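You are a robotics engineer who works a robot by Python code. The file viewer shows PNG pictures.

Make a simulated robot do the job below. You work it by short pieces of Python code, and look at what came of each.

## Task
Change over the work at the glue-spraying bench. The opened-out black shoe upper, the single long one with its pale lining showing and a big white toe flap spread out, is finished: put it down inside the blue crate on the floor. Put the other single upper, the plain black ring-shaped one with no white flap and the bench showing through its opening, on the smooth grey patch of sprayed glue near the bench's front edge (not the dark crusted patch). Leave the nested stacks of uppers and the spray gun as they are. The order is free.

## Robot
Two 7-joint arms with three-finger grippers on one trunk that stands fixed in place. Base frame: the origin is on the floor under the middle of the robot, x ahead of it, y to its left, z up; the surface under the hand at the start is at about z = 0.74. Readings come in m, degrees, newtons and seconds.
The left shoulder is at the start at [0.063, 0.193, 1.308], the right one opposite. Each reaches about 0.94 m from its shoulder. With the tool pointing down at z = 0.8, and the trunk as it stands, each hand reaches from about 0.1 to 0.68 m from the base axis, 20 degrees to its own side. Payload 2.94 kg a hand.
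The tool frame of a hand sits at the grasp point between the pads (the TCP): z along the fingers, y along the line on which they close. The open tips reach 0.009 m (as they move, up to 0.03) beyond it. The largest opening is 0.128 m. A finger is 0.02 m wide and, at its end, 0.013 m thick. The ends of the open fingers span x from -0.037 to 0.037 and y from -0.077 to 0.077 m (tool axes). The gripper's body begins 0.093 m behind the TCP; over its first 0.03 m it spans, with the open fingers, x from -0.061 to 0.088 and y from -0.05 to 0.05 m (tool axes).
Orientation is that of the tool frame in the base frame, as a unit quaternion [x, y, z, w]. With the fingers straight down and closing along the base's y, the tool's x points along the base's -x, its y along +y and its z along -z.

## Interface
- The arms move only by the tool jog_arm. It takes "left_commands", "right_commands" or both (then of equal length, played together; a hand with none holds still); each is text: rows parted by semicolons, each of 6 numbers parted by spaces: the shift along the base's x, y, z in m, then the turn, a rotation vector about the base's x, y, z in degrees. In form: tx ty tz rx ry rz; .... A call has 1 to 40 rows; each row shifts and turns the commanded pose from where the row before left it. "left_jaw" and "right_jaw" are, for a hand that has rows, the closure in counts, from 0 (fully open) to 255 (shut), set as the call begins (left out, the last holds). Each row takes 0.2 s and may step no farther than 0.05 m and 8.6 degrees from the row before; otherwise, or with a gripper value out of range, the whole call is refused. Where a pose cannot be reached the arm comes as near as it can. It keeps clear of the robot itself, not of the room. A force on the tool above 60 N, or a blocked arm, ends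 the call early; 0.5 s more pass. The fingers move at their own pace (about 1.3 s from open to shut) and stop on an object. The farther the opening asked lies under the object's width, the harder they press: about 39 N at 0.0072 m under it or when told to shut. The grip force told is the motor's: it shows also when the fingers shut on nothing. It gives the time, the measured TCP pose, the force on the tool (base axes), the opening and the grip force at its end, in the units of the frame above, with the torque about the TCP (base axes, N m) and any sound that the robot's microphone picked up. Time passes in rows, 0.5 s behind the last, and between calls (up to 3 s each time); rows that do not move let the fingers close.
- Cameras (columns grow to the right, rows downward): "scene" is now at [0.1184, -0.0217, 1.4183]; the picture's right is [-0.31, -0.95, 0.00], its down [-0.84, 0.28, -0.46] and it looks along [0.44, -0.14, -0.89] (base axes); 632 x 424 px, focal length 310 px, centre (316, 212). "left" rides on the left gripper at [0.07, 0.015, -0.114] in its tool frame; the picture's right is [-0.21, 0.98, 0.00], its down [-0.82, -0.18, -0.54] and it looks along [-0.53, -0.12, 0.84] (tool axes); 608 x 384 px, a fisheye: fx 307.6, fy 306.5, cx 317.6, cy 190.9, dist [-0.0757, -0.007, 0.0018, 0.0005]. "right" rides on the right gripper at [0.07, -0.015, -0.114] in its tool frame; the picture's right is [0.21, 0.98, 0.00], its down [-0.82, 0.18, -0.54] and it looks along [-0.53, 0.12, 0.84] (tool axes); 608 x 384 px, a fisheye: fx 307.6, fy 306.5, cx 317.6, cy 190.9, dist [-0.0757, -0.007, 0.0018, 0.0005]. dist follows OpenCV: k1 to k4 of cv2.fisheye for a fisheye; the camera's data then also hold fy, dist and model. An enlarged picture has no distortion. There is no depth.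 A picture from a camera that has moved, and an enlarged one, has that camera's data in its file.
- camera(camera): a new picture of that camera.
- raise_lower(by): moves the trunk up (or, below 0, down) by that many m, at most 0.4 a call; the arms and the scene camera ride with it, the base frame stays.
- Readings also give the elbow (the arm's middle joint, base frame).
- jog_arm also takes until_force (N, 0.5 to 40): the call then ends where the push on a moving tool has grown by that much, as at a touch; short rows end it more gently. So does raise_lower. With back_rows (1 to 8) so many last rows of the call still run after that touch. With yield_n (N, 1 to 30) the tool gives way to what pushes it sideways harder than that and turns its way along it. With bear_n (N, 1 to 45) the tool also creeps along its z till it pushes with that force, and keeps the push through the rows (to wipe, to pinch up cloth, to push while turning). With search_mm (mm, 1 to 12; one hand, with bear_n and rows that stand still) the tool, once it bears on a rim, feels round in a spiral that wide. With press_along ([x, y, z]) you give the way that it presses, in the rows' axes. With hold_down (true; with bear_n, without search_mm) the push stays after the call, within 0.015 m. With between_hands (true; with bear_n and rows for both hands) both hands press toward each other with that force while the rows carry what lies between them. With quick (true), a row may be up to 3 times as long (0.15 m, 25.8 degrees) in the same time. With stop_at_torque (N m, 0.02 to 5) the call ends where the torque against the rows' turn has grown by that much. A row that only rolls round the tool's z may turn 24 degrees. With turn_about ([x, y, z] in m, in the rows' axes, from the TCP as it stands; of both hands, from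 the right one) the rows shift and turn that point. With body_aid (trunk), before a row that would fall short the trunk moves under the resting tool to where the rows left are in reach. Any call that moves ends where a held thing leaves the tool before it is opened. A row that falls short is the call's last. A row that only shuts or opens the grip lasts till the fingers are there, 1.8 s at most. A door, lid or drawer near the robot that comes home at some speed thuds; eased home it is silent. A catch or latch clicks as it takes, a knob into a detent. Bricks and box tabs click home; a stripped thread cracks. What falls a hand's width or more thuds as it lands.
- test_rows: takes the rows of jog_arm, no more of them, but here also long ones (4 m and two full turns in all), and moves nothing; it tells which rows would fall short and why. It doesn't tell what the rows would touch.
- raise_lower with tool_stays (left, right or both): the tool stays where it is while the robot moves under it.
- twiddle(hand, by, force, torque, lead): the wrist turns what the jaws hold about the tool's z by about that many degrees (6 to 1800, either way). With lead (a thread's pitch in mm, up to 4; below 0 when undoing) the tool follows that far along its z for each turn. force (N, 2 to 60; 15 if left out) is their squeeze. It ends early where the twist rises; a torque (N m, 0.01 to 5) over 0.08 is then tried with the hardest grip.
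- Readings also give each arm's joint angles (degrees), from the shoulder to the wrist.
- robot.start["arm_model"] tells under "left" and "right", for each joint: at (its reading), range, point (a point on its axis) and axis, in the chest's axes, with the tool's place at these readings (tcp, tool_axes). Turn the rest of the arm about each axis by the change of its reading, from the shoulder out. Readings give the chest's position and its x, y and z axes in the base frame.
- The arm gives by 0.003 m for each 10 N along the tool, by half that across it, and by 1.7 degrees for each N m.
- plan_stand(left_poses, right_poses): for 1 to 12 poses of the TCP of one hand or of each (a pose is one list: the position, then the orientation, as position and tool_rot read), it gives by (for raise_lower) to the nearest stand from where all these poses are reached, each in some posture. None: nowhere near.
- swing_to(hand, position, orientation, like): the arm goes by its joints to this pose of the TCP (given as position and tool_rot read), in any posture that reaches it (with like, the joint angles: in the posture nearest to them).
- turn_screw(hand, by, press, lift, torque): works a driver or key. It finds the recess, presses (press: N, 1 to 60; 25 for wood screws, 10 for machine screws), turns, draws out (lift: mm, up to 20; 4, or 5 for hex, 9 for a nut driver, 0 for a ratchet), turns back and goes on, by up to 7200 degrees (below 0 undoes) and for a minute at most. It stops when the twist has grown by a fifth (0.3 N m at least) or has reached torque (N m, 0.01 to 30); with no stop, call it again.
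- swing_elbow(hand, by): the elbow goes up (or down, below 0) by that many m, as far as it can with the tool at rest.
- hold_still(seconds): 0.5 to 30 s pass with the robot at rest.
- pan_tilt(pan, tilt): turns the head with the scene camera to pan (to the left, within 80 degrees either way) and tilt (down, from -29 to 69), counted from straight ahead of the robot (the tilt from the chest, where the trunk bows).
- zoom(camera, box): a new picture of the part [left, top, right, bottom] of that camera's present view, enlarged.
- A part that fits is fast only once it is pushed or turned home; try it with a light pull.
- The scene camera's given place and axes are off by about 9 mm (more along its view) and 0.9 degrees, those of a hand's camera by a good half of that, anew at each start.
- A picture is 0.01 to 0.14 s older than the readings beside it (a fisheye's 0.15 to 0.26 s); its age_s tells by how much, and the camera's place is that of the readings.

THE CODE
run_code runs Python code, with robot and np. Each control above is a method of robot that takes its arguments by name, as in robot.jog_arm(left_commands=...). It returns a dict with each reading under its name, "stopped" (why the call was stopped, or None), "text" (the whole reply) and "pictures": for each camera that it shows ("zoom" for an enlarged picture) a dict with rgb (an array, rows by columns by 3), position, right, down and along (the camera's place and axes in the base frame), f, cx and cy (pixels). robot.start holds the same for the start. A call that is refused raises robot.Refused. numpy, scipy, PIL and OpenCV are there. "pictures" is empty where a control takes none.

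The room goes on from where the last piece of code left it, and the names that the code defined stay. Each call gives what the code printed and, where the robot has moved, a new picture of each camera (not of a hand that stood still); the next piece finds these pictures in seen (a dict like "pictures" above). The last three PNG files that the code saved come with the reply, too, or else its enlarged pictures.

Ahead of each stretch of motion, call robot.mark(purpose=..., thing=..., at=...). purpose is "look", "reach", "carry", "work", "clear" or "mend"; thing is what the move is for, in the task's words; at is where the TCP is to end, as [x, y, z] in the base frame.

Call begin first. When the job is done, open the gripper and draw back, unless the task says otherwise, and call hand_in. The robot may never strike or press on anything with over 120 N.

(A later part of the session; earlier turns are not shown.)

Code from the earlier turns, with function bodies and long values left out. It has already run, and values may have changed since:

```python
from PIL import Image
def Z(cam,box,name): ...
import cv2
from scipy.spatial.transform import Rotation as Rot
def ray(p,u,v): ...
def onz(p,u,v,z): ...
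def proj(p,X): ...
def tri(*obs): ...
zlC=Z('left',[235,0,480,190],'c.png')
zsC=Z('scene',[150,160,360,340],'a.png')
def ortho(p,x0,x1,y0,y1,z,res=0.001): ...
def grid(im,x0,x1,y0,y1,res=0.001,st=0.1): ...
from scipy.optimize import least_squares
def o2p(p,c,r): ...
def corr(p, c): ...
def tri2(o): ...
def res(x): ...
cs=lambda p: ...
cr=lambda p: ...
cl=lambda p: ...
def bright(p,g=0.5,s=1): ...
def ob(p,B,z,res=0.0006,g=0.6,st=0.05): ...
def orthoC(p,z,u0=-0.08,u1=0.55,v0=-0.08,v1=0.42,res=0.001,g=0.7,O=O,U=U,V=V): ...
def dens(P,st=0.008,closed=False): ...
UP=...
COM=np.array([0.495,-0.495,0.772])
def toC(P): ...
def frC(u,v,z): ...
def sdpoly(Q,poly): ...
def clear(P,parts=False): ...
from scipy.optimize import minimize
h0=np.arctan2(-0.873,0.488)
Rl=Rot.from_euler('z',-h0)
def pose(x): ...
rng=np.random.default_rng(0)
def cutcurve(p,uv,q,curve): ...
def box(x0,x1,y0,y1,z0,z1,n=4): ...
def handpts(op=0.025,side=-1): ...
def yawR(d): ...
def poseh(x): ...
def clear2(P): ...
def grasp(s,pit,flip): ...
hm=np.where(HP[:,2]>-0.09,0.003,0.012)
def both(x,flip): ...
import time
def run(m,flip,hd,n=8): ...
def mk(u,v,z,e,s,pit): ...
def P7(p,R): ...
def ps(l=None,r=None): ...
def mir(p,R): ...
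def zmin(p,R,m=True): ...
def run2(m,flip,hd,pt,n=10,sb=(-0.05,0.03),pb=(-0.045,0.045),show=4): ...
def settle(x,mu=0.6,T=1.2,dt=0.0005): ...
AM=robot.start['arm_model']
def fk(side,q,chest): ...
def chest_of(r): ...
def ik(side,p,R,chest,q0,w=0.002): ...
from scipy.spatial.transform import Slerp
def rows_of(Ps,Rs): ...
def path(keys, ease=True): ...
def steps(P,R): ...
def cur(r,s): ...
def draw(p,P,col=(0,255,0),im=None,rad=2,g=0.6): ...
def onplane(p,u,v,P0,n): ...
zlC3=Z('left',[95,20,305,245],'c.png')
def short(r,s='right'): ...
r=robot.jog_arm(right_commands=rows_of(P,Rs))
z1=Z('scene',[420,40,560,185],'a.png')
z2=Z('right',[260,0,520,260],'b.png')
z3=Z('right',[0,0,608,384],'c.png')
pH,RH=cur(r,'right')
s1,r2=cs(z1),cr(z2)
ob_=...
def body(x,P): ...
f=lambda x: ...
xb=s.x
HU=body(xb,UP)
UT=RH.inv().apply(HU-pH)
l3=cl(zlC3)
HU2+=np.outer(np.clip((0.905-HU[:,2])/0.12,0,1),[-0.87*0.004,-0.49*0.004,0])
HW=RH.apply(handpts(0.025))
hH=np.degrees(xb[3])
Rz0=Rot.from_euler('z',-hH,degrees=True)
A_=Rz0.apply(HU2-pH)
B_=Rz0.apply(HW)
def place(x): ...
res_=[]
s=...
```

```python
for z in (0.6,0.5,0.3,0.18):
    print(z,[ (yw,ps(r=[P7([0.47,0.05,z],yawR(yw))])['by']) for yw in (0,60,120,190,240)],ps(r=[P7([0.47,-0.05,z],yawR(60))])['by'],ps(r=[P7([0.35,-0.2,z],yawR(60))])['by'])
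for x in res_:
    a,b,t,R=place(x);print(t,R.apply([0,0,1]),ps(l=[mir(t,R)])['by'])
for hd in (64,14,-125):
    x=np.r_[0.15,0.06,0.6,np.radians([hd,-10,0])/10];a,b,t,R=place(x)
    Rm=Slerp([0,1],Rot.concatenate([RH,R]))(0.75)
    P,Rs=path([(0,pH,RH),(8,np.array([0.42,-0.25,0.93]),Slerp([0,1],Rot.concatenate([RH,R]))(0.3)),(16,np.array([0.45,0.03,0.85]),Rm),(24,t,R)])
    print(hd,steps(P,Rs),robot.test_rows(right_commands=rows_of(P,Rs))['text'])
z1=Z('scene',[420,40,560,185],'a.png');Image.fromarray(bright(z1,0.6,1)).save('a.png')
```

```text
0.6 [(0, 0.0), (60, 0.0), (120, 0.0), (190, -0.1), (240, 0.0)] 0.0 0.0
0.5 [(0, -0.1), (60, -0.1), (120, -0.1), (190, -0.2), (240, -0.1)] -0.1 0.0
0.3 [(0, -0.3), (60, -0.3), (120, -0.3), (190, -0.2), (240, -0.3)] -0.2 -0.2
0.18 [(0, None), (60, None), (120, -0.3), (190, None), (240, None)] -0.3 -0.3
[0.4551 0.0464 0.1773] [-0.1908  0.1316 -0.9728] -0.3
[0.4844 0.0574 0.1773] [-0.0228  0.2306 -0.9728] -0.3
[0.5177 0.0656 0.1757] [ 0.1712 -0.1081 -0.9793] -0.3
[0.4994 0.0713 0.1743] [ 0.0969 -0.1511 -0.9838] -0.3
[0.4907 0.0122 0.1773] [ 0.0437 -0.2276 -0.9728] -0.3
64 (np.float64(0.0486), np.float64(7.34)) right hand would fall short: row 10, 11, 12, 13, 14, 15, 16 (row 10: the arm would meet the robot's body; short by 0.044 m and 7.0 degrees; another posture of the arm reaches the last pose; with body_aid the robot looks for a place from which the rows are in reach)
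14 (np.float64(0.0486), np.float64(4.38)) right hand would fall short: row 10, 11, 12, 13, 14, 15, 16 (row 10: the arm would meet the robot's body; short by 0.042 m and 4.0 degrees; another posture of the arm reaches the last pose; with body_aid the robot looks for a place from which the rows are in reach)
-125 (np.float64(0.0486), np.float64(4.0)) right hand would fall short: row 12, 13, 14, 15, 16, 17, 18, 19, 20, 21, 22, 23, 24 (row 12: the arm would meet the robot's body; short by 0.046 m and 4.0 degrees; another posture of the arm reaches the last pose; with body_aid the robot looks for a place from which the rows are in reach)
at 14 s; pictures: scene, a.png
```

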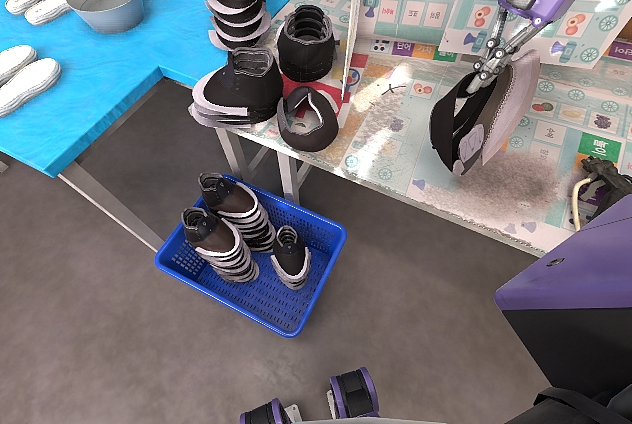

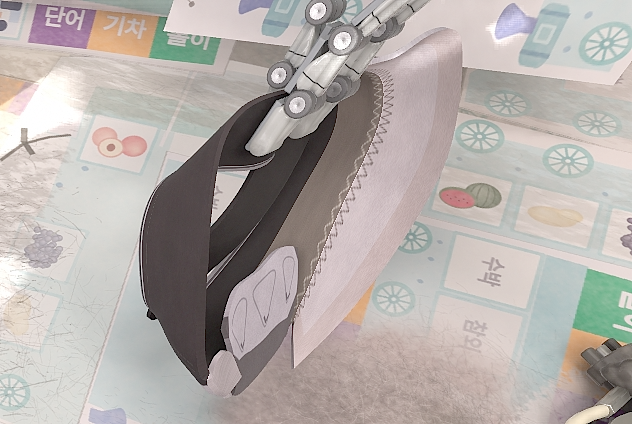

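```python
def Rof(hd,pt=0,ro=0): return Rot.from_euler('ZYX',[hd,pt,ro],degrees=True)*Rz0*RH
UT2=RH.inv().apply(HU2-pH);HT=handpts(0.01)
def benchclear(P):
    c=toC(P);dv=0.262-c[:,1];dz=c[:,2]-0.74;du=c[:,0]-0.42
    d=np.linalg.norm(np.maximum(np.stack([dv,np.maximum(dz,0.68-c[:,2]),du],1),0),axis=1)
    ring=np.linalg.norm(np.maximum(np.stack([np.linalg.norm(P[:,:2]-[0.66,-0.175],axis=1)-0.085,np.abs(P[:,2]-0.77)-0.035],1),0),axis=1)
    stk=np.linalg.norm(np.maximum(np.stack([np.linalg.norm(P[:,:2]-[0.77,0.0],axis=1)-0.13,np.abs(P[:,2]-0.84)-0.1],1),0),axis=1)
    div=np.linalg.norm(P[:,:2]-[0.70,-0.277],axis=1)
    return np.array([d.min(),ring.min(),stk.min(),div.min()])
def pathclear(P,Rs,pts): return np.min([benchclear(R.apply(pts)+p) for p,R in zip(P,Rs)],0).round(3)
print(toC(pH))
ch1=chest_of(r)
for name,keys in {
 'A':[(0,pH,RH),(7,frC(-0.12,0.26,0.93),Rof(-15)),(13,frC(-0.02,0.11,0.88),Rof(25)),(19,frC(0.07,0.06,0.72),Rof(50,-5)),(25,frC(0.125,0.052,0.60),Rof(64,-10))],
 'B':[(0,pH,RH),(7,frC(-0.16,0.26,0.93),Rof(-15)),(13,frC(-0.10,0.13,0.86),Rof(25)),(19,frC(0.0,0.09,0.69),Rof(50,-5)),(25,frC(0.125,0.052,0.60),Rof(64,-10))],
 'C':[(0,pH,RH),(7,frC(-0.08,0.28,0.93),Rof(-10)),(13,frC(0.03,0.14,0.88),Rof(35)),(19,frC(0.09,0.09,0.72),Rof(52,-5)),(25,frC(0.125,0.052,0.60),Rof(64,-10))],
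 'D':[(0,pH,RH),(7,frC(-0.10,0.27,0.94),Rof(-12,-10)),(13,frC(0.0,0.13,0.88),Rof(32,-15)),(19,frC(0.07,0.09,0.72),Rof(52,-15)),(25,frC(0.125,0.052,0.60),Rof(64,-15))],
 'E':[(0,pH,RH),(7,frC(-0.10,0.27,0.94),Rof(-100,-10)),(13,frC(0.0,0.13,0.86),Rof(-125,-15)),(19,frC(0.09,0.09,0.70),Rof(-125,-15)),(25,frC(0.17,0.07,0.60),Rof(-125,-15))],
}.items():
    P,Rs=path(keys)
    print(name,steps(P,Rs),pathclear(P,Rs,np.vstack([UT2,HT])),robot.test_rows(right_commands=rows_of(P,Rs))['text'])
    q=np.array(r['right_joint angles'])
    for i,(p,R) in enumerate(zip(P,Rs)):
        q,e=ik('right',p,R,ch1,q)
        if i%6==1: print('  ',i,q.round(0),round(e,3),fk('right',q,ch1)[2][3].round(2))
```

```text
[[-0.1858  0.4475  0.9179]]
A (np.float64(0.0377), np.float64(7.06)) [0.037 0.026 0.063 0.119] right hand would fall short: row 8, 9, 10, 11, 12, 13 (row 8: the arm would meet the robot's body; short by 0.031 m and 7.0 degrees; another posture of the arm reaches the last pose; with body_aid the robot looks for a place from which the rows are in reach)
   1 [  43.   83.   -4.   89.   98. -102. -103.] 0.0 [ 0.21 -0.54  1.11]
   7 [  52.   77.  -12.  117.   99. -109. -106.] 0.0 [ 0.24 -0.52  1.08]
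   13 [  77.   52.  -46.  124.   89. -113. -112.] 0.0 [ 0.37 -0.39  1.03]
   19 [  78.   34.  -67.  103.   63.  -99. -141.] 0.0 [ 0.39 -0.29  0.96]
   25 [  76.   25.  -74.   83.   55.  -83. -161.] 0.0 [ 0.38 -0.24  0.93]
B (np.float64(0.0397), np.float64(7.06)) [0.019 0.046 0.108 0.158] right hand would fall short: row 11, 12, 13, 24 (row 11: the arm would meet the robot's body; short by 0.031 m and 7.0 degrees; another posture of the arm reaches the last pose; with body_aid the robot looks for a place from which the rows are in reach)
   1 [  42.   83.   -3.   89.   98. -101. -103.] 0.0 [ 0.2  -0.54  1.11]
   7 [  41.   82.   -5.  120.  101. -106. -109.] 0.0 [ 0.2  -0.54  1.11]
   13 [  63.   61.  -37.  133.   86. -113. -117.] 0.0 [ 0.31 -0.45  1.02]
   19 [  66.   41.  -62.  110.   56. -100. -146.] 0.0 [ 0.33 -0.35  0.94]
   25 [  72.   24.  -68.   82.   50.  -87. -164.] 0.0 [ 0.36 -0.24  0.91]
C (np.float64(0.0364), np.float64(7.94)) [0.023 0.    0.018 0.069] right hand would fall short: row 5, 6, 7, 8, 9, 10, 11, 12, 13 (row 5: the arm would meet the robot's body; short by 0.01 m and 2.0 degrees; another posture of the arm reaches the last pose; with body_aid the robot looks for a place from which the rows are in reach)
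   1 [  44.   82.   -5.   88.   97. -102. -103.] 0.0 [ 0.21 -0.54  1.11]
   7 [  62.   71.  -19.  110.   95. -113. -111.] 0.0 [ 0.28 -0.49  1.07]
   13 [  85.   50.  -52.  113.   87. -113. -127.] 0.0 [ 0.4  -0.36  1.05]
   19 [  80.   35.  -67.   98.   65.  -97. -147.] 0.0 [ 0.4  -0.29  0.98]
   25 [  77.   25.  -75.   83.   55.  -83. -161.] 0.0 [ 0.38 -0.24  0.93]
D (np.float64(0.0356), np.float64(7.82)) [0.028 0.019 0.035 0.084] right hand would fall short: row 8, 9, 10, 11, 12, 13, 14 (row 8: the arm would meet the robot's body; short by 0.021 m and 5.0 degrees; another posture of the arm reaches the last pose; with body_aid the robot looks for a place from which the rows are in reach)
   1 [  43.   83.   -4.   89.   98. -101. -102.] 0.0 [ 0.21 -0.54  1.11]
   7 [  54.   78.  -12.  121.   93. -106. -106.] 0.0 [ 0.25 -0.52  1.09]
   13 [  71.   53.  -39.  130.   76. -110. -123.] 0.0 [ 0.35 -0.41  1.01]
   19 [  70.   39.  -59.  109.   55.  -95. -149.] 0.0 [ 0.35 -0.33  0.94]
   25 [  70.   27.  -68.   87.   49.  -83. -163.] 0.0 [ 0.35 -0.26  0.91]
E (np.float64(0.0366), np.float64(6.42)) [0.037 0.103 0.084 0.179] right hand would fall short: row 10, 11, 12, 13 (row 10: the arm would meet the robot's body; short by 0.023 m and 3.0 degrees; another posture of the arm reaches the last pose; with body_aid the robot looks for a place from which the rows are in reach)
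   1 [  41.   83.   -2.   90.   98. -100.  -97.] 0.0 [ 0.2  -0.54  1.11]
   7 [ 42.  84.  -4. 128.  90. -92. -24.] 0.0 [ 0.2  -0.54  1.12]
   13 [  66.   52.  -39.  134.   65. -110.   33.] 0.0 [ 0.33 -0.41  0.98]
   19 [ 65.  36. -56. 108.  44. -94.  26.] 0.0 [ 0.33 -0.32  0.92]
   25 [ 68.  22. -61.  82.  39. -82.  20.] 0.0 [ 0.34 -0.24  0.9 ]
at 14 s; pictures: scene
```

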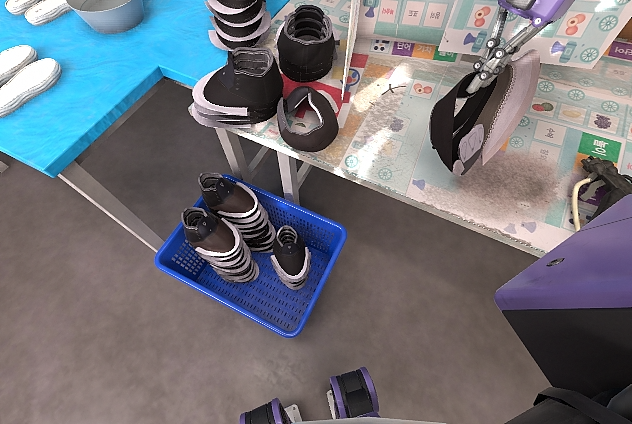

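```python
paths={
 'F':[(0,pH,RH),(7,frC(-0.20,0.27,0.925),Rof(-15,-5)),(13,frC(-0.15,0.14,0.83),Rof(28,-14)),(19,frC(-0.02,0.09,0.69),Rof(48,-16)),(25,frC(0.125,0.055,0.60),Rof(58,-16))],
 'G':[(0,pH,RH),(7,frC(-0.19,0.26,0.925),Rof(-15,-5)),(12,frC(-0.14,0.14,0.84),Rof(22,-14,5)),(18,frC(-0.02,0.09,0.69),Rof(48,-16,5)),(24,frC(0.125,0.055,0.62),Rof(58,-16,5))],
 'H':[(0,pH,RH),(8,frC(-0.19,0.23,0.92),Rof(-8,-8)),(13,frC(-0.14,0.125,0.81),Rof(28,-16)),(18,frC(-0.02,0.085,0.69),Rof(48,-16)),(24,frC(0.125,0.055,0.62),Rof(58,-16))],
}
for name,keys in paths.items():
    P,Rs=path(keys)
    print(name,steps(P,Rs),pathclear(P,Rs,np.vstack([UT2,HT])),robot.test_rows(right_commands=rows_of(P,Rs))['text'])
```

```text
F (np.float64(0.0372), np.float64(7.75)) [0.    0.066 0.11  0.182] right hand would fall short: row 12, 13 (row 12: joint 4, 6 at its end (1 is at the shoulder); short by 0.008 m and 2.0 degrees; another posture of the arm reaches the last pose; with body_aid the robot looks for a place from which the rows are in reach)
G (np.float64(0.038), np.float64(8.31)) [0.002 0.058 0.097 0.177] right hand would fall short: row 23, 24 (row 23: the arm would meet the robot's body; short by 0.024 m and 1.0 degrees; another posture of the arm reaches the last pose; with body_aid the robot looks for a place from which the rows are in reach)
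H (np.float64(0.0397), np.float64(7.83)) [0.001 0.069 0.11  0.184] right hand would fall short: row 12, 13, 14, 15, 16, 17, 18, 19, 20, 21, 22, 23, 24 (row 12: the arm would meet the robot's body; short by 0.029 m and 6.0 degrees; another posture of the arm reaches the last pose; with body_aid the robot looks for a place from which the rows are in reach)
at 14 s; pictures: scene
```

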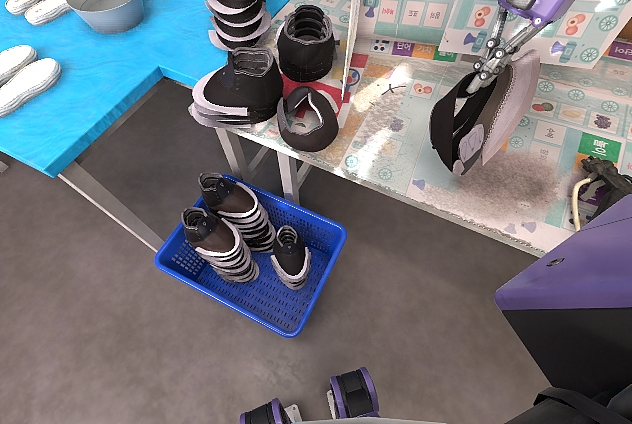

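```python
good=[];t0=time.time();n=0
ALL=np.vstack([UT2,HT])
while time.time()-t0<40 and len(good)<12:
    u1=rng.uniform(-0.2,-0.1);v1=rng.uniform(0.22,0.28);u2=u1+rng.uniform(0.04,0.12);v2=rng.uniform(0.1,0.16);z2_=rng.uniform(0.83,0.89)
    p1=rng.uniform(-15,0);p2=rng.uniform(-20,-5);r1=rng.uniform(0,14);r2_=rng.uniform(0,14);zE=rng.uniform(0.58,0.62)
    keys=[(0,pH,RH),(7,frC(u1,v1,0.935),Rof(-16,p1,r1)),(13,frC(u2,v2,z2_),Rof(26,p2,r2_)),(19,frC((u2+0.125)/2+0.02,0.085,0.71),Rof(48,-12,4)),(25,frC(0.125,0.055,zE),Rof(58,-12,3))]
    P,Rs=path(keys);c=pathclear(P,Rs,ALL)
    if c[0]<0.03 or c[1]<0.04 or steps(P,Rs)[1]>8.5: continue
    t=robot.test_rows(right_commands=rows_of(P,Rs))['text'];n+=1
    par=np.array([u1,v1,u2,v2,z2_,p1,p2,r1,r2_,zE]).round(2)
    if t.startswith('every'): good.append((keys,c,par));print(len(good)-1,par,c)
    elif n<12: print('   x',par,t[28:130])
print(n)
```

```text
x [ -0.18   0.22  -0.08   0.12   0.88  -2.1  -11.99   5.28   9.98   0.61]  row 15, 16 (row 15: the arm would meet the robot's body; short by 0.029 m and 3.0 degrees; another po
   x [ -0.15   0.26  -0.1    0.11   0.88  -2.4  -14.18  11.4    3.88   0.61]  row 13, 24, 25 (row 13: joint 4, 6 at its end (1 is at the shoulder); short by 0.018 m and 5.0 degree
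   x [ -0.19   0.23  -0.08   0.12   0.86  -7.45 -10.6    1.08  10.78   0.58]  row 22, 23, 24, 25 (row 22: the arm would meet the robot's body; short by 0.004 m and 0.0 degrees; an
   x [ -0.17   0.24  -0.07   0.1    0.88  -9.98 -10.75  13.1    0.86   0.6 ]  row 12, 13, 14, 15, 16, 17, 18, 19, 20, 21, 22, 23, 24, 25 (row 12: the arm would meet the robot's bo
   x [ -0.18   0.26  -0.07   0.11   0.88 -12.34 -12.8    1.84   4.31   0.59]  row 12, 13, 14, 15, 16, 17, 18, 19, 20, 21, 22, 23, 24, 25 (row 12: the arm would meet the robot's bo
   x [ -0.12   0.23  -0.05   0.1    0.89 -10.18  -7.36  13.47  10.18   0.59]  row 11, 12, 13, 14 (row 11: the arm would meet the robot's body; short by 0.009 m and 2.0 degrees; an
   x [ -0.16   0.26  -0.12   0.11   0.88 -10.02 -11.61   0.78   7.71   0.58]  row 12, 23, 24, 25 (row 12: joint 4, 6 at its end (1 is at the shoulder); short by 0.008 m and 2.0 de
   x [-0.18  0.25 -0.1   0.11  0.86 -3.29 -9.41  5.17  6.95  0.61]  row 22, 23, 24, 25 (row 22: the arm would meet the robot's body; short by 0.013 m and 1.0 degrees; an
   x [ -0.13   0.23  -0.09   0.14   0.89 -14.04  -8.6    3.2   12.06   0.58]  row 14, 15, 16, 17, 18, 19 (row 14: the arm would meet the robot's body; short by 0.007 m and 1.0 deg
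   x [ -0.2    0.22  -0.16   0.13   0.88 -13.95 -15.21   5.31  12.59   0.61]  row 14, 24, 25 (row 14: joint 4, 6 at its end (1 is at the shoulder); short by 0.018 m and 2.0 degree
   x [ -0.17   0.23  -0.05   0.1    0.89 -12.76 -16.53  10.24  10.54   0.6 ]  row 13, 14, 15 (row 13: the arm would meet the robot's body; short by 0.026 m and 7.0 degrees; anothe
87
at 14 s; pictures: scene
```

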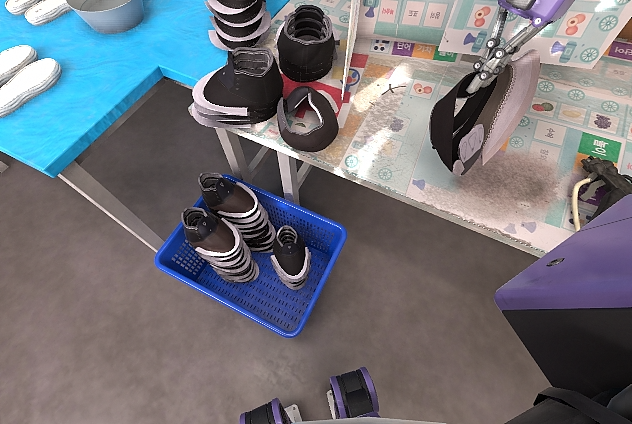

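```python
for nm,keys in {
 'A':[(0,pH,RH),(14,frC(-0.13,0.26,0.93),Rof(-15)),(26,frC(-0.02,0.11,0.88),Rof(25)),(34,frC(0.07,0.06,0.72),Rof(50,-5)),(40,frC(0.125,0.052,0.60),Rof(58,-10))],
 'A2':[(0,pH,RH),(14,frC(-0.13,0.26,0.93),Rof(-15,-10,12)),(26,frC(-0.02,0.11,0.88),Rof(25,-20,10)),(34,frC(0.07,0.06,0.72),Rof(50,-15)),(40,frC(0.125,0.052,0.60),Rof(58,-10))],
 'A3':[(0,pH,RH),(8,frC(-0.11,0.27,0.94),Rof(-5,-15,18)),(14,frC(0.02,0.11,0.88),Rof(35,-25,12)),(20,frC(0.09,0.06,0.72),Rof(50,-15)),(25,frC(0.125,0.052,0.60),Rof(58,-10))],
 }.items():
    P,Rs=path(keys)
    print(nm,steps(P,Rs),pathclear(P,Rs,ALL),robot.test_rows(right_commands=rows_of(P,Rs))['text'])
def ike(side,p,R,chest,q0,ez):
    rg=np.array(AM[side]['range']);q0=np.clip(q0,rg[:,0]+2.1,rg[:,1]-2.1)
    def f(q):
        a,b,J=fk(side,q,chest);return np.r_[(a-p)*10,Rot.from_matrix(b@R.as_matrix().T).as_rotvec()*2,(J[3,2]-ez)*0.3]
    s=least_squares(f,q0,bounds=(rg[:,0]+2,rg[:,1]-2));return s.x,np.linalg.norm(s.fun[:3])/10
qn=np.array(r['right_joint angles'])
for p,R,ezs in ((pH,RH,(1.2,1.3,1.35)),(frC(0.0,0.11,0.9),Rof(30,-5),(1.1,1.2,1.3)),(frC(0.125,0.052,0.60),Rof(58,-10),(0.9,1.0,1.1,1.15))):
    for ez in ezs:
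        q,e=ike('right',p,R,ch1,qn,ez);print(p.round(2),q.round(0),round(e,3),fk('right',q,ch1)[2][3].round(2))
```

```text
A (np.float64(0.0284), np.float64(3.45)) [0.037 0.026 0.063 0.123] right hand would fall short: row 16, 17, 18, 19, 20, 21, 22, 23, 24, 25, 26, 27 (row 16: the arm would meet the robot's body; short by 0.013 m and 3.0 degrees; another posture of the arm reaches the last pose; with body_aid the robot looks for a place from which the rows are in reach)
A2 (np.float64(0.0284), np.float64(3.52)) [0.025 0.036 0.059 0.114] right hand would fall short: row 24, 26, 27, 28, 29, 30 (row 24: the arm would meet the robot's body; short by 0.017 m and 3.0 degrees; another posture of the arm reaches the last pose; with body_aid the robot looks for a place from which the rows are in reach)
A3 (np.float64(0.0432), np.float64(7.99)) [0.026 0.027 0.04  0.08 ] right hand would fall short: row 12, 13, 14, 15, 16 (row 12: the arm would meet the robot's body; short by 0.018 m and 3.0 degrees; another posture of the arm reaches the last pose; with body_aid the robot looks for a place from which the rows are in reach)
[ 0.52 -0.45  0.92] [  60.   97.  -38.   87.  114.  -85. -107.] 0.0 [ 0.21 -0.54  1.2 ]
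[ 0.52 -0.45  0.92] [ 147.   97. -145.   87.  132.  -68. -118.] 0.0 [ 0.24 -0.51  1.3 ]
[ 0.52 -0.45  0.92] [ 147.   97. -145.   87.  132.  -68. -118.] 0.0 [ 0.24 -0.51  1.3 ]
[ 0.41 -0.08  0.9 ] [  90.   58.  -59.  126.   92. -101. -115.] 0.0 [ 0.4 -0.4  1.1]
[ 0.41 -0.08  0.9 ] [ 111.   64.  -84.  126.   99.  -84. -117.] 0.0 [ 0.41 -0.39  1.2 ]
[ 0.41 -0.08  0.9 ] [ 134.   61. -112.  126.  106.  -65. -121.] 0.0 [ 0.41 -0.35  1.3 ]
[0.46 0.05 0.6 ] [  69.   23.  -63.   82.   47.  -90. -161.] 0.0 [ 0.34 -0.23  0.9 ]
[0.46 0.05 0.6 ] [  90.   27.  -94.   82.   70.  -69. -148.] 0.0 [ 0.42 -0.22  1.  ]
[0.46 0.05 0.6 ] [ 111.   19. -126.   82.   95.  -44. -144.] 0.0 [ 0.46 -0.14  1.1 ]
[0.46 0.05 0.6 ] [ 122.    7. -145.   82.  121.  -27. -153.] 0.0 [ 0.45 -0.06  1.15]
at 14 s; pictures: scene
```

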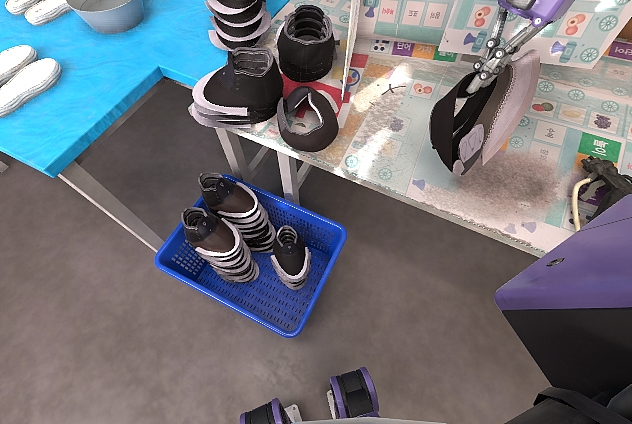

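```python
for p,R,ez in ((frC(0.0,0.10,0.9),Rof(35,-5),1.2),(frC(0.03,0.08,0.88),Rof(45,-5),1.2),(frC(0.06,0.07,0.85),Rof(48,-8),1.18),(frC(0.08,0.06,0.80),Rof(50,-8),1.15)):
    q,e=ike('right',p,R,ch1,qn,ez)
    tr=[fk('right',qn+(q-qn)*t,ch1) for t in np.linspace(0,1,21)]
    P=[a[0] for a in tr];Rs=[Rot.from_matrix(a[1]) for a in tr]
    print(p.round(3),q.round(0),pathclear(P,Rs,ALL))
    for a in tr[::5]: print('    ',toC(a[0])[0].round(3),a[1][:,2].round(2),a[2][3].round(2))
def chest_at(d):
    pit=np.interp(d,[0,0.12,0.504],[16.4,30,58]);return np.array([np.interp(d,[0,0.12,0.504],[0.017,0.0595,0.186]),0,np.interp(d,[0,0.12,0.504],[1.3027,1.1766,0.815])]),Rot.from_euler('y',pit,degrees=True).as_matrix()
for d,z in ((0.12,0.5),(0.12,0.44),(0.25,0.30),(0.37,0.18),(0.37,0.12),(0.40,0.10)):
    for dz in (-0.05,0.0,0.06):
        ch=chest_at(d);q,e=ike('right',frC(0.125,0.05,z),Rof(60,-10),ch,np.array([90,27,-94,60,70,-60,-148.]),(ch[0][2]+z+0.235)/2-0.02+dz)
        print(d,z,q.round(0),round(e,3),'elbow uvz',toC(fk('right',q,ch)[2][3])[0].round(3))
```

```text
[ 0.401 -0.076  0.9  ] [ 112.   62.  -84.  127.   98.  -84. -119.] [0.006 0.    0.033 0.024]
     [-0.187  0.447  0.919] [-0.12  0.28 -0.95] [ 0.21 -0.54  1.11]
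     [-0.076  0.366  0.9  ] [-0.17  0.26 -0.95] [ 0.27 -0.51  1.1 ]
     [0.001 0.265 0.899] [-0.21  0.2  -0.96] [ 0.33 -0.47  1.11]
     [0.026 0.167 0.901] [-0.22  0.08 -0.97] [ 0.38 -0.43  1.14]
     [-0.   0.1  0.9] [-0.2  -0.09 -0.98] [ 0.42 -0.38  1.2 ]
[ 0.408 -0.04   0.88 ] [ 115.   54.  -89.  122.   97.  -82. -126.] [0.    0.    0.002 0.014]
     [-0.187  0.447  0.919] [-0.12  0.28 -0.95] [ 0.21 -0.54  1.11]
     [-0.064  0.361  0.889] [-0.18  0.28 -0.94] [ 0.27 -0.51  1.09]
     [0.025 0.25  0.884] [-0.23  0.22 -0.95] [ 0.34 -0.46  1.1 ]
     [0.056 0.144 0.885] [-0.24  0.08 -0.97] [ 0.4  -0.4   1.13]
     [0.03 0.08 0.88] [-0.18 -0.12 -0.98] [ 0.44 -0.34  1.2 ]
[ 0.422 -0.012  0.85 ] [ 113.   50.  -91.  118.   91.  -79. -127.] [0.    0.    0.    0.009]
     [-0.187  0.447  0.919] [-0.12  0.28 -0.95] [ 0.21 -0.54  1.11]
     [-0.061  0.363  0.876] [-0.18  0.28 -0.94] [ 0.27 -0.5   1.08]
     [0.036 0.251 0.863] [-0.22  0.23 -0.95] [ 0.35 -0.45  1.08]
     [0.077 0.139 0.86 ] [-0.21  0.1  -0.97] [ 0.41 -0.38  1.12]
     [0.06 0.07 0.85] [-0.14 -0.1  -0.99] [ 0.45 -0.31  1.18]
[0.429 0.009 0.8  ] [ 110.   44.  -94.  112.   87.  -76. -130.] [0.    0.    0.    0.011]
     [-0.187  0.447  0.919] [-0.12  0.28 -0.95] [ 0.21 -0.54  1.11]
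     [-0.061  0.363  0.857] [-0.19  0.29 -0.94] [ 0.28 -0.5   1.07]
     [0.043 0.247 0.83 ] [-0.24  0.23 -0.94] [ 0.35 -0.44  1.06]
     [0.091 0.131 0.817] [-0.23  0.09 -0.97] [ 0.42 -0.37  1.09]
     [0.08 0.06 0.8 ] [-0.14 -0.1  -0.99] [ 0.46 -0.28  1.15]
0.12 0.5 [  69.   16.  -70.   62.   47.  -75. -168.] 0.0 elbow uvz [-0.132  0.137  0.886]
0.12 0.5 [  81.   18.  -93.   62.   65.  -63. -159.] 0.0 elbow uvz [-0.089  0.165  0.936]
0.12 0.5 [  95.   13. -120.   62.   89.  -46. -155.] 0.0 elbow uvz [-0.03   0.157  0.996]
0.12 0.44 [  75.    9.  -89.   43.   63.  -58. -170.] 0.0 elbow uvz [-0.088  0.108  0.9  ]
0.12 0.44 [  77.    9.  -93.   43.   67.  -57. -169.] 0.0 elbow uvz [-0.082  0.11   0.906]
0.12 0.44 [  92.    1. -140.   43.  117.  -37. -170.] 0.0 elbow uvz [-0.016  0.089  0.963]
0.25 0.3 [  72.   12.  -71.   50.   42.  -66. -170.] 0.0 elbow uvz [-0.108  0.12   0.733]
0.25 0.3 [  85.   14.  -99.   50.   66.  -54. -160.] 0.0 elbow uvz [-0.06   0.148  0.775]
0.25 0.3 [ 101.    3. -142.   50.  109.  -33. -159.] 0.0 elbow uvz [0.016 0.118 0.835]
0.37 0.18 [  79.   17.  -74.   58.   41.  -66. -163.] 0.0 elbow uvz [-0.099  0.155  0.608]
0.37 0.18 [  94.   18. -105.   58.   64.  -53. -151.] 0.0 elbow uvz [-0.037  0.183  0.658]
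0.37 0.18 [ 110.    6. -142.   57.   97.  -32. -146.] 0.0 elbow uvz [0.044 0.149 0.718]
0.37 0.12 [  83.    7.  -89.   32.   57.  -50. -170.] 0.0 elbow uvz [-0.052  0.101  0.615]
0.37 0.12 [  88.    6. -107.   31.   73.  -45. -167.] 0.0 elbow uvz [-0.034  0.105  0.628]
0.37 0.12 [  96.   -0. -145.   31.  114.  -33. -168.] 0.0 elbow uvz [0.003 0.09  0.653]
0.4 0.1 [  79.   10.  -73.   40.   40.  -58. -170.] 0.0 elbow uvz [-0.077  0.114  0.57 ]
0.4 0.1 [  91.   10. -108.   40.   70.  -46. -160.] 0.0 elbow uvz [-0.029  0.135  0.604]
0.4 0.1 [ 102.    2. -145.   40.  108.  -32. -159.] 0.0 elbow uvz [0.021 0.113 0.638]
at 14 s; pictures: none, as the robot has not moved
```

```python
keys=[(0,pH,RH),(10,frC(-0.16,0.21,0.93),Rof(-3,-5,3))]
P,Rs=path(keys);t=robot.test_rows(right_commands=rows_of(P,Rs))['text'];print(steps(P,Rs),pathclear(P,Rs,ALL),t)
if t.startswith('every'):
    r=robot.jog_arm(right_commands=rows_of(P,Rs));short(r)
    if r['stopped'] is None:
        r=robot.swing_elbow(hand='right',by=0.16);short(r)
        p0,R0_=cur(r,'right')
        for hd in (58,14):
            keys=[(0,p0,R0_),(6,frC(-0.04,0.10,0.88),Rof(min(hd,30),-8)),(12,frC(0.07,0.06,0.72),Rof(min(hd,48),-10)),(19,frC(0.125,0.052,0.50),Rof(hd,-10))]
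            P,Rs=path(keys);print(hd,steps(P,Rs),pathclear(P,Rs,ALL),robot.test_rows(right_commands=rows_of(P,Rs))['text'])
```

```text
(np.float64(0.0278), np.float64(6.52)) [0.037 0.142 0.262 0.171] every row is in reach
stopped: None | pos [0.3629, -0.2674, 0.9276] F [0.0, -1.5, -1.1] M [0.03, -0.03, -0.03] open 0.0 grip 34.2 q [39.7, 85.4, -5.6, 133.1, 100.5, -98.8, -113.0] elbow [0.196, -0.5433, 1.123]
stopped: None | pos [0.3634, -0.2672, 0.9274] F [-0.4, -0.3, -0.8] M [-0.01, -0.02, -0.06] open 0.0 grip 34.4 q [51.5, 99.1, -24.5, 133.7, 105.7, -84.2, -116.3] elbow [0.1955, -0.5457, 1.2083]
58 (np.float64(0.0399), np.float64(5.97)) [0.042 0.053 0.067 0.159] right hand would fall short: row 3, 4, 5, 6, 7, 8, 9, 10 (row 3: the arm would meet the robot's body; short by 0.019 m and 4.0 degrees; another posture of the arm reaches the last pose; with body_aid the robot looks for a place from which the rows are in reach)
14 (np.float64(0.0399), np.float64(3.15)) [0.042 0.044 0.045 0.162] right hand would fall short: row 3, 4, 5, 6, 7, 8, 9, 10 (row 3: the arm would meet the robot's body; short by 0.009 m and 1.0 degrees; another posture of the arm reaches the last pose; with body_aid the robot looks for a place from which the rows are in reach)
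at 17 s; pictures: scene, right
```

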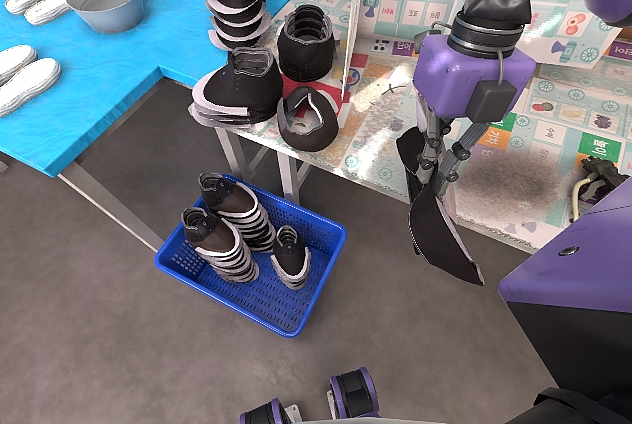

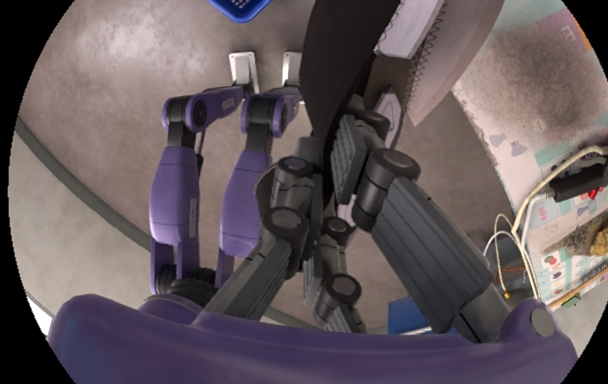

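```python
zsG=Z('scene',[420,110,632,260],'a.png');zrG2=Z('right',[470,10,600,150],'b.png')
def T1(d,rv=(0,0,0),n=4):
    return robot.test_rows(right_commands='; '.join(['%.4f %.4f %.4f %.2f %.2f %.2f'%(*(np.array(d)/n),*(np.array(rv)/n))]*n))['text'][:140]
for d in ((0.1,0,0),(0,0.1,0),(0,0,-0.1),(0.07,0.07,0),(0,0.1,-0.05)): print(d,T1(d))
print(robot.pan_tilt(pan=8,tilt=58)['stopped'])
for d in ((0.1,0,0),(0,0.1,0),(0,0,-0.1),(0.07,0.07,0),(0,0.1,-0.05)): print(d,T1(d))
for hd in (58,14):
    keys=[(0,p0,R0_),(6,frC(-0.04,0.10,0.88),Rof(min(hd,30),-8)),(12,frC(0.07,0.06,0.72),Rof(min(hd,48),-10)),(19,frC(0.125,0.052,0.50),Rof(hd,-10))]
    P,Rs=path(keys);print(hd,steps(P,Rs),pathclear(P,Rs,ALL),robot.test_rows(right_commands=rows_of(P,Rs))['text'])
```

```text
(0.1, 0, 0) right hand would fall short: row 4 (row 4: the arm would meet the robot's body; short by 0.024 m and 0.0 degrees; another posture of the arm
(0, 0.1, 0) right hand would fall short: row 3, 4 (row 3: the arm would meet the robot's body; short by 0.006 m and 0.0 degrees; another posture of the 
(0, 0, -0.1) every row is in reach
(0.07, 0.07, 0) right hand would fall short: row 3, 4 (row 3: the arm would meet the robot's body; short by 0.024 m and 0.0 degrees; another posture of the 
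(0, 0.1, -0.05) every row is in reach
None
(0.1, 0, 0) every row is in reach
(0, 0.1, 0) every row is in reach
(0, 0, -0.1) every row is in reach
(0.07, 0.07, 0) every row is in reach
(0, 0.1, -0.05) every row is in reach
58 (np.float64(0.0399), np.float64(5.97)) [0.042 0.053 0.067 0.159] every row is in reach
14 (np.float64(0.0399), np.float64(3.15)) [0.042 0.044 0.045 0.162] every row is in reach
at 19 s; pictures: scene, a.png, b.png
```

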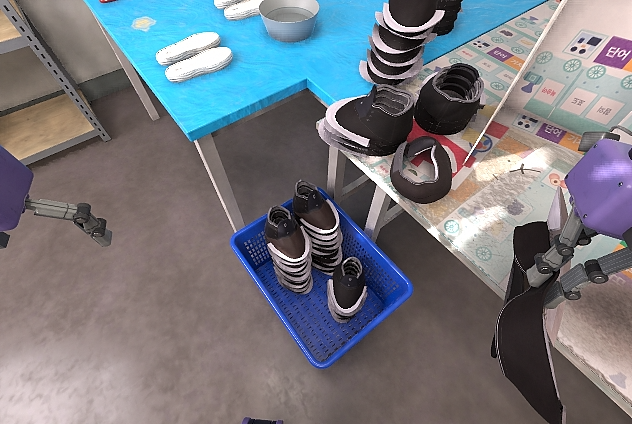

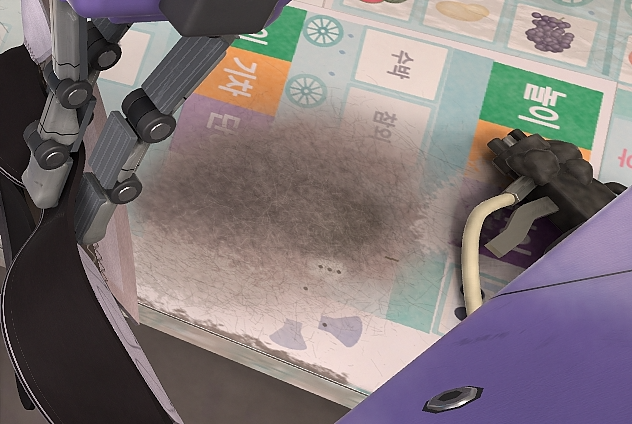

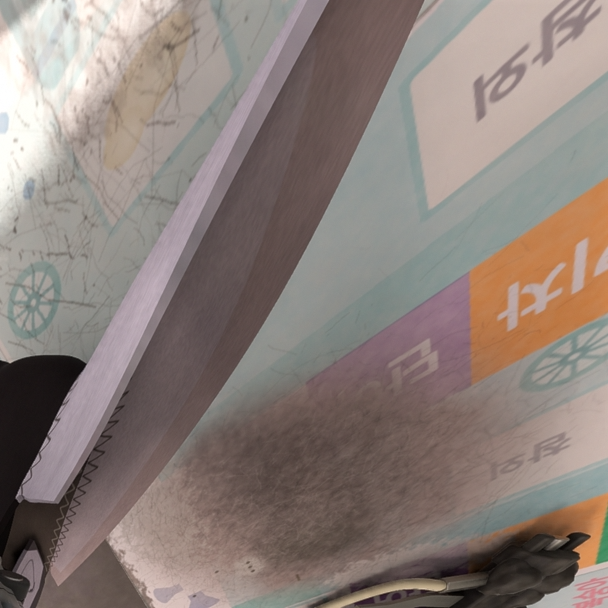

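```python
keys=[(0,p0,R0_),(6,frC(-0.04,0.10,0.88),Rof(30,-8)),(12,frC(0.07,0.06,0.72),Rof(48,-12,3)),(20,frC(0.128,0.052,0.48),Rof(60,-15,5))]
P,Rs=path(keys);t=robot.test_rows(right_commands=rows_of(P,Rs))['text'];print(steps(P,Rs),pathclear(P,Rs,ALL),t)
print([ (z,ps(r=[P7(frC(0.128,0.045,z),Rof(60,-12,5))])['by']) for z in (0.2,0.15,0.1)])
if t.startswith('every'):
    r=robot.jog_arm(right_commands=rows_of(P,Rs));print(r['text']);print(toC(np.array(r['right_elbow'])))
```

```text
(np.float64(0.0398), np.float64(5.95)) [0.042 0.053 0.069 0.159] every row is in reach
[(0.2, -0.3), (0.15, -0.3), (0.1, -0.3)]
clock: 24.0
left_position: [0.3213, 0.3786, 0.9004]
left_tool_rot: [-0.176, 0.984, 0.002, 0.003]
left_contact_force: [-0.9, -0.2, -0.5]
left_moment: [-0.01, 0.07, -0.01]
left_opening: 0.1281
left_gripper_force: 0.1
left_joint angles: [73.1, 128.6, -71.7, 142.1, -87.7, 52.7, -122.4]
left_elbow: [0.0884, 0.5152, 1.3451]
right_position: [0.4592, 0.0504, 0.4822]
right_tool_rot: [0.889, 0.454, -0.051, -0.038]
right_contact_force: [-0.4, -0.1, -0.9]
right_moment: [0.05, -0.01, -0.01]
right_opening: 0.0
right_gripper_force: 23.4
right_joint angles: [72.9, 18.3, -80.0, 58.7, 60.1, -61.9, -171.9]
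right_elbow: [0.354, -0.2015, 0.9046]
right joints allow a turn about the tool's z of: [360.0, 0.0]
trunk travel left (down, up): [-0.384, 0.163]
chest position: [0.0595, 0.0004, 1.1773]
chest axes: [[0.8666, 0.0, -0.4991], [0.0, 1.0, 0.0], [0.4991, 0.0, 0.8666]]
head pan, tilt: [8.0, 57.9]
[[-0.122   0.1559  0.9046]]
at 24 s; pictures: scene, right
```

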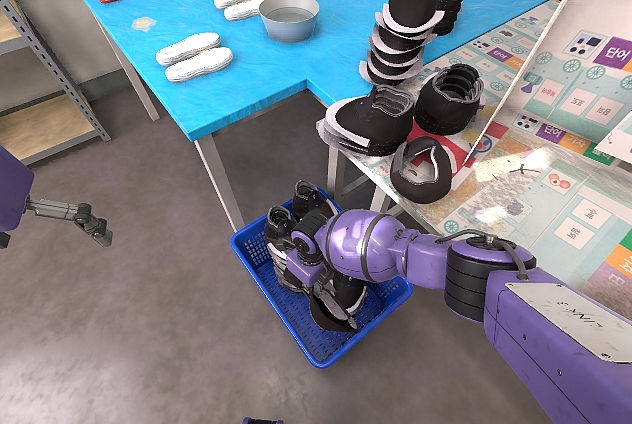

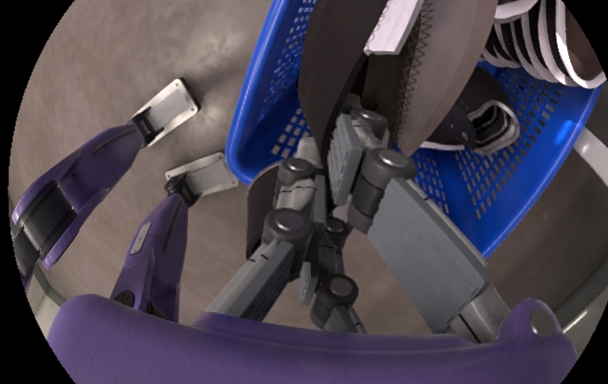

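```python
p1,R1=cur(r,'right')
za=Z('scene',[260,230,400,375],'a.png');zb=Z('left',[60,10,260,200],'b.png');zc=Z('right',[190,0,540,270],'c.png')
M=R1.apply(UT2)+p1
Image.fromarray(cv2.resize(draw(cs(za),M,rad=1),None,fx=2,fy=2)).save('a.png');Image.fromarray(cv2.resize(draw(cl(zb),M,rad=1),None,fx=2,fy=2)).save('b.png');Image.fromarray(cv2.resize(draw(cr(zc),M,rad=1),None,fx=2,fy=2)).save('c.png')
print(toC(p1),toC(M).min(0),toC(M).max(0))
```

```text
[[0.1305 0.0522 0.4822]] [0.0092 0.0076 0.3282] [0.3183 0.1419 0.5027]
at 27 s; pictures: a.png, b.png, c.png
```

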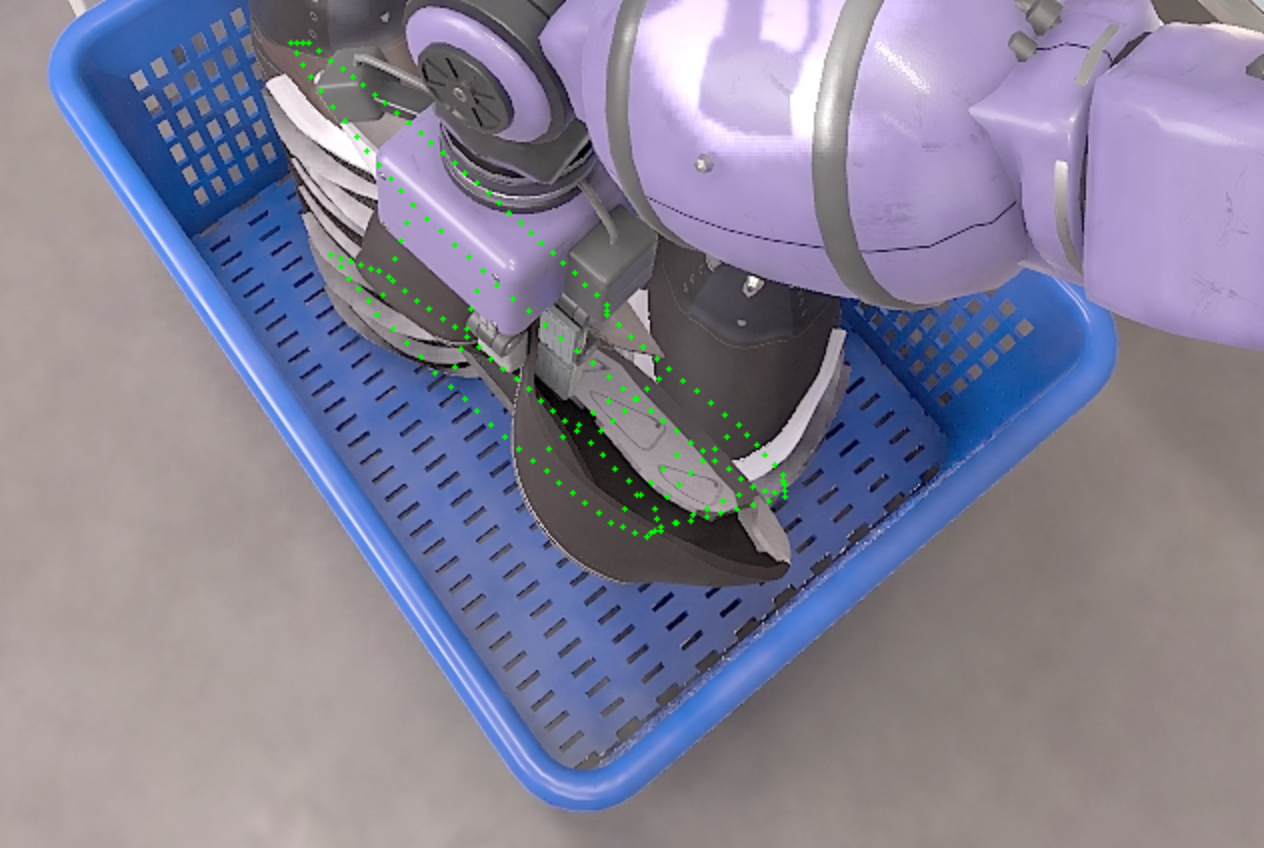

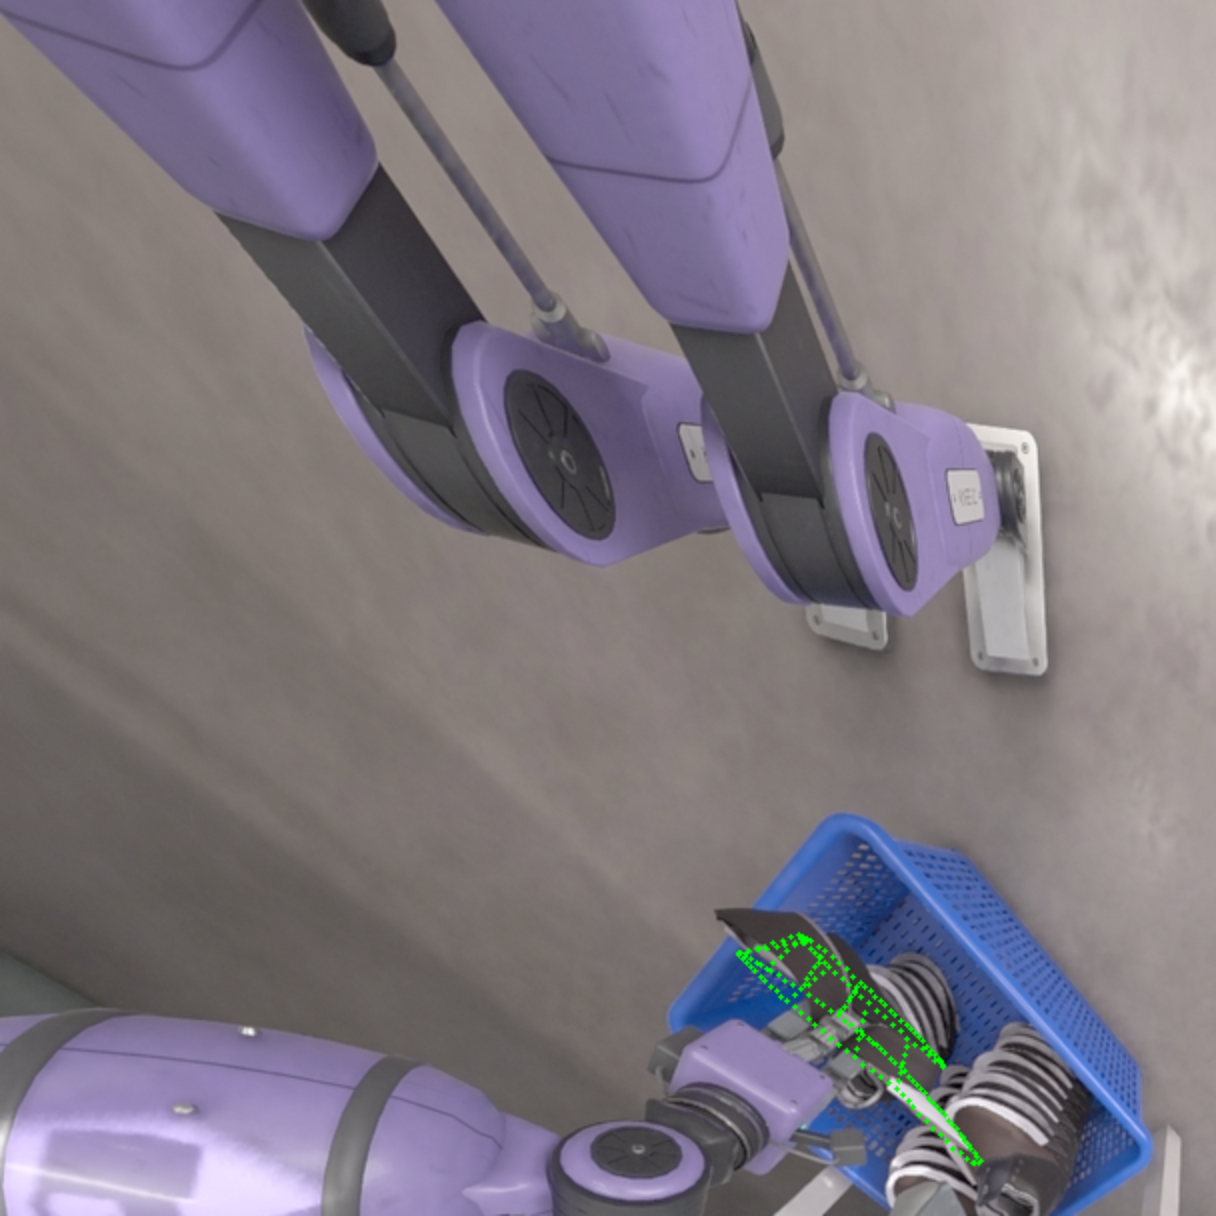

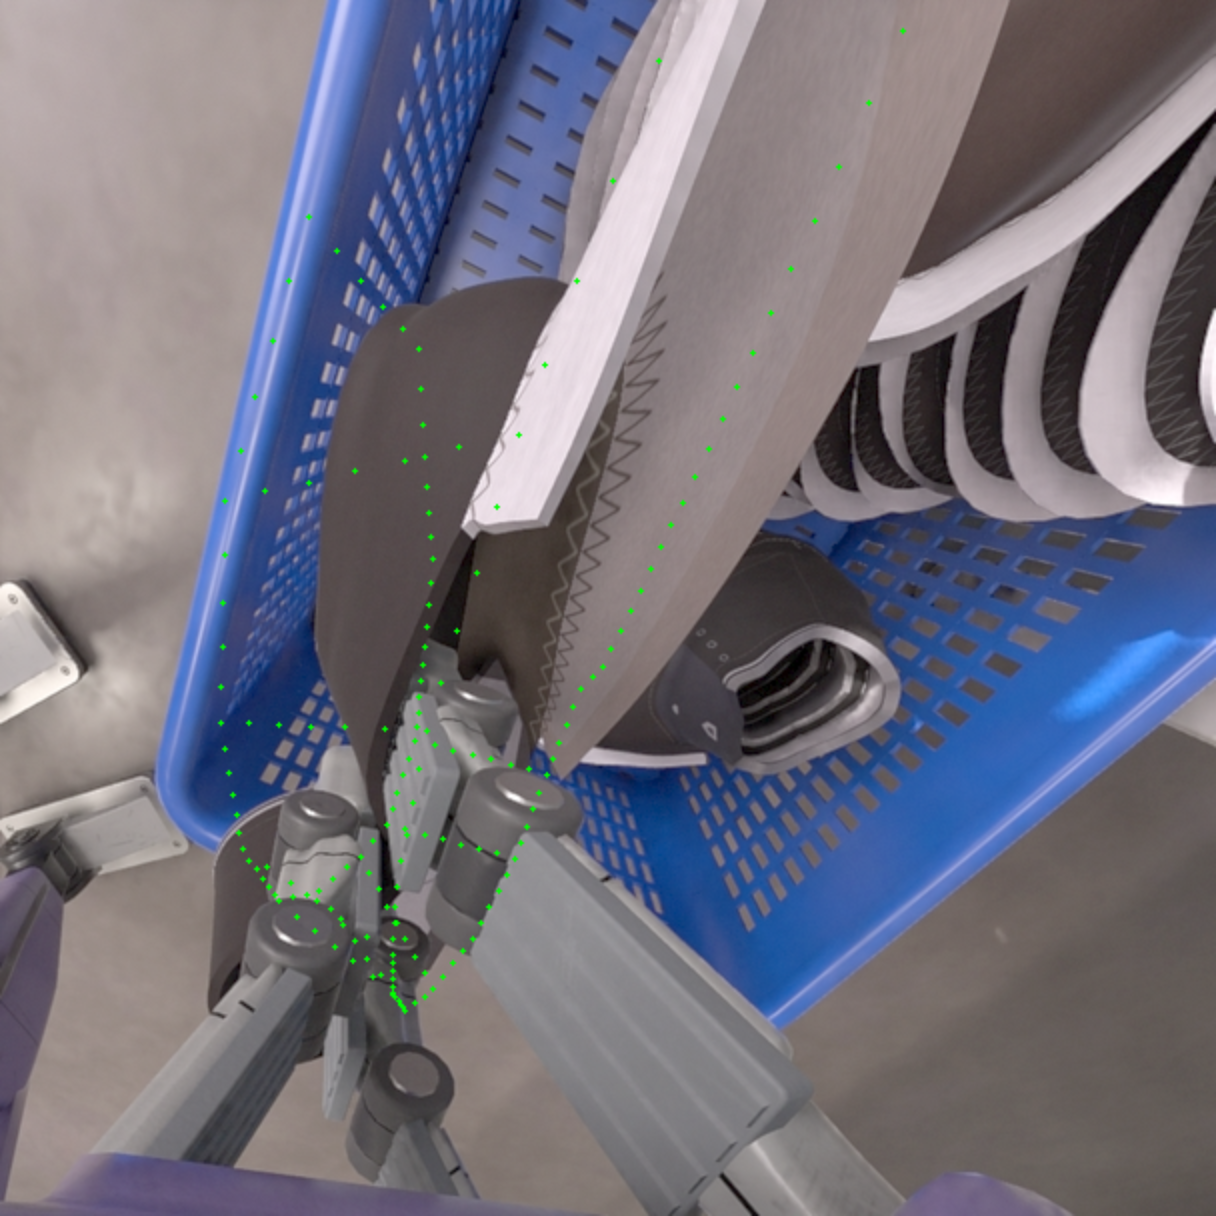

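```python
za=Z('scene',[260,230,400,375],'a.png');zb=Z('left',[95,30,260,200],'b.png')
Image.fromarray(bright(za,0.6,2)).save('a.png');Image.fromarray(bright(zb,0.6,2)).save('b.png')
rimP=np.vstack([dens([frC(0.49,-0.028,0.275),frC(-0.025,-0.028,0.275),frC(-0.025,0.362,0.275)],0.015),dens([frC(0.46,-0.012,0.01),frC(0.003,-0.012,0.01),frC(0.003,0.34,0.01)],0.015)])
Image.fromarray(draw(cr(zc),rimP,rad=1)).save('c.png')
```

```text
at 27 s; pictures: a.png, b.png, c.png
```

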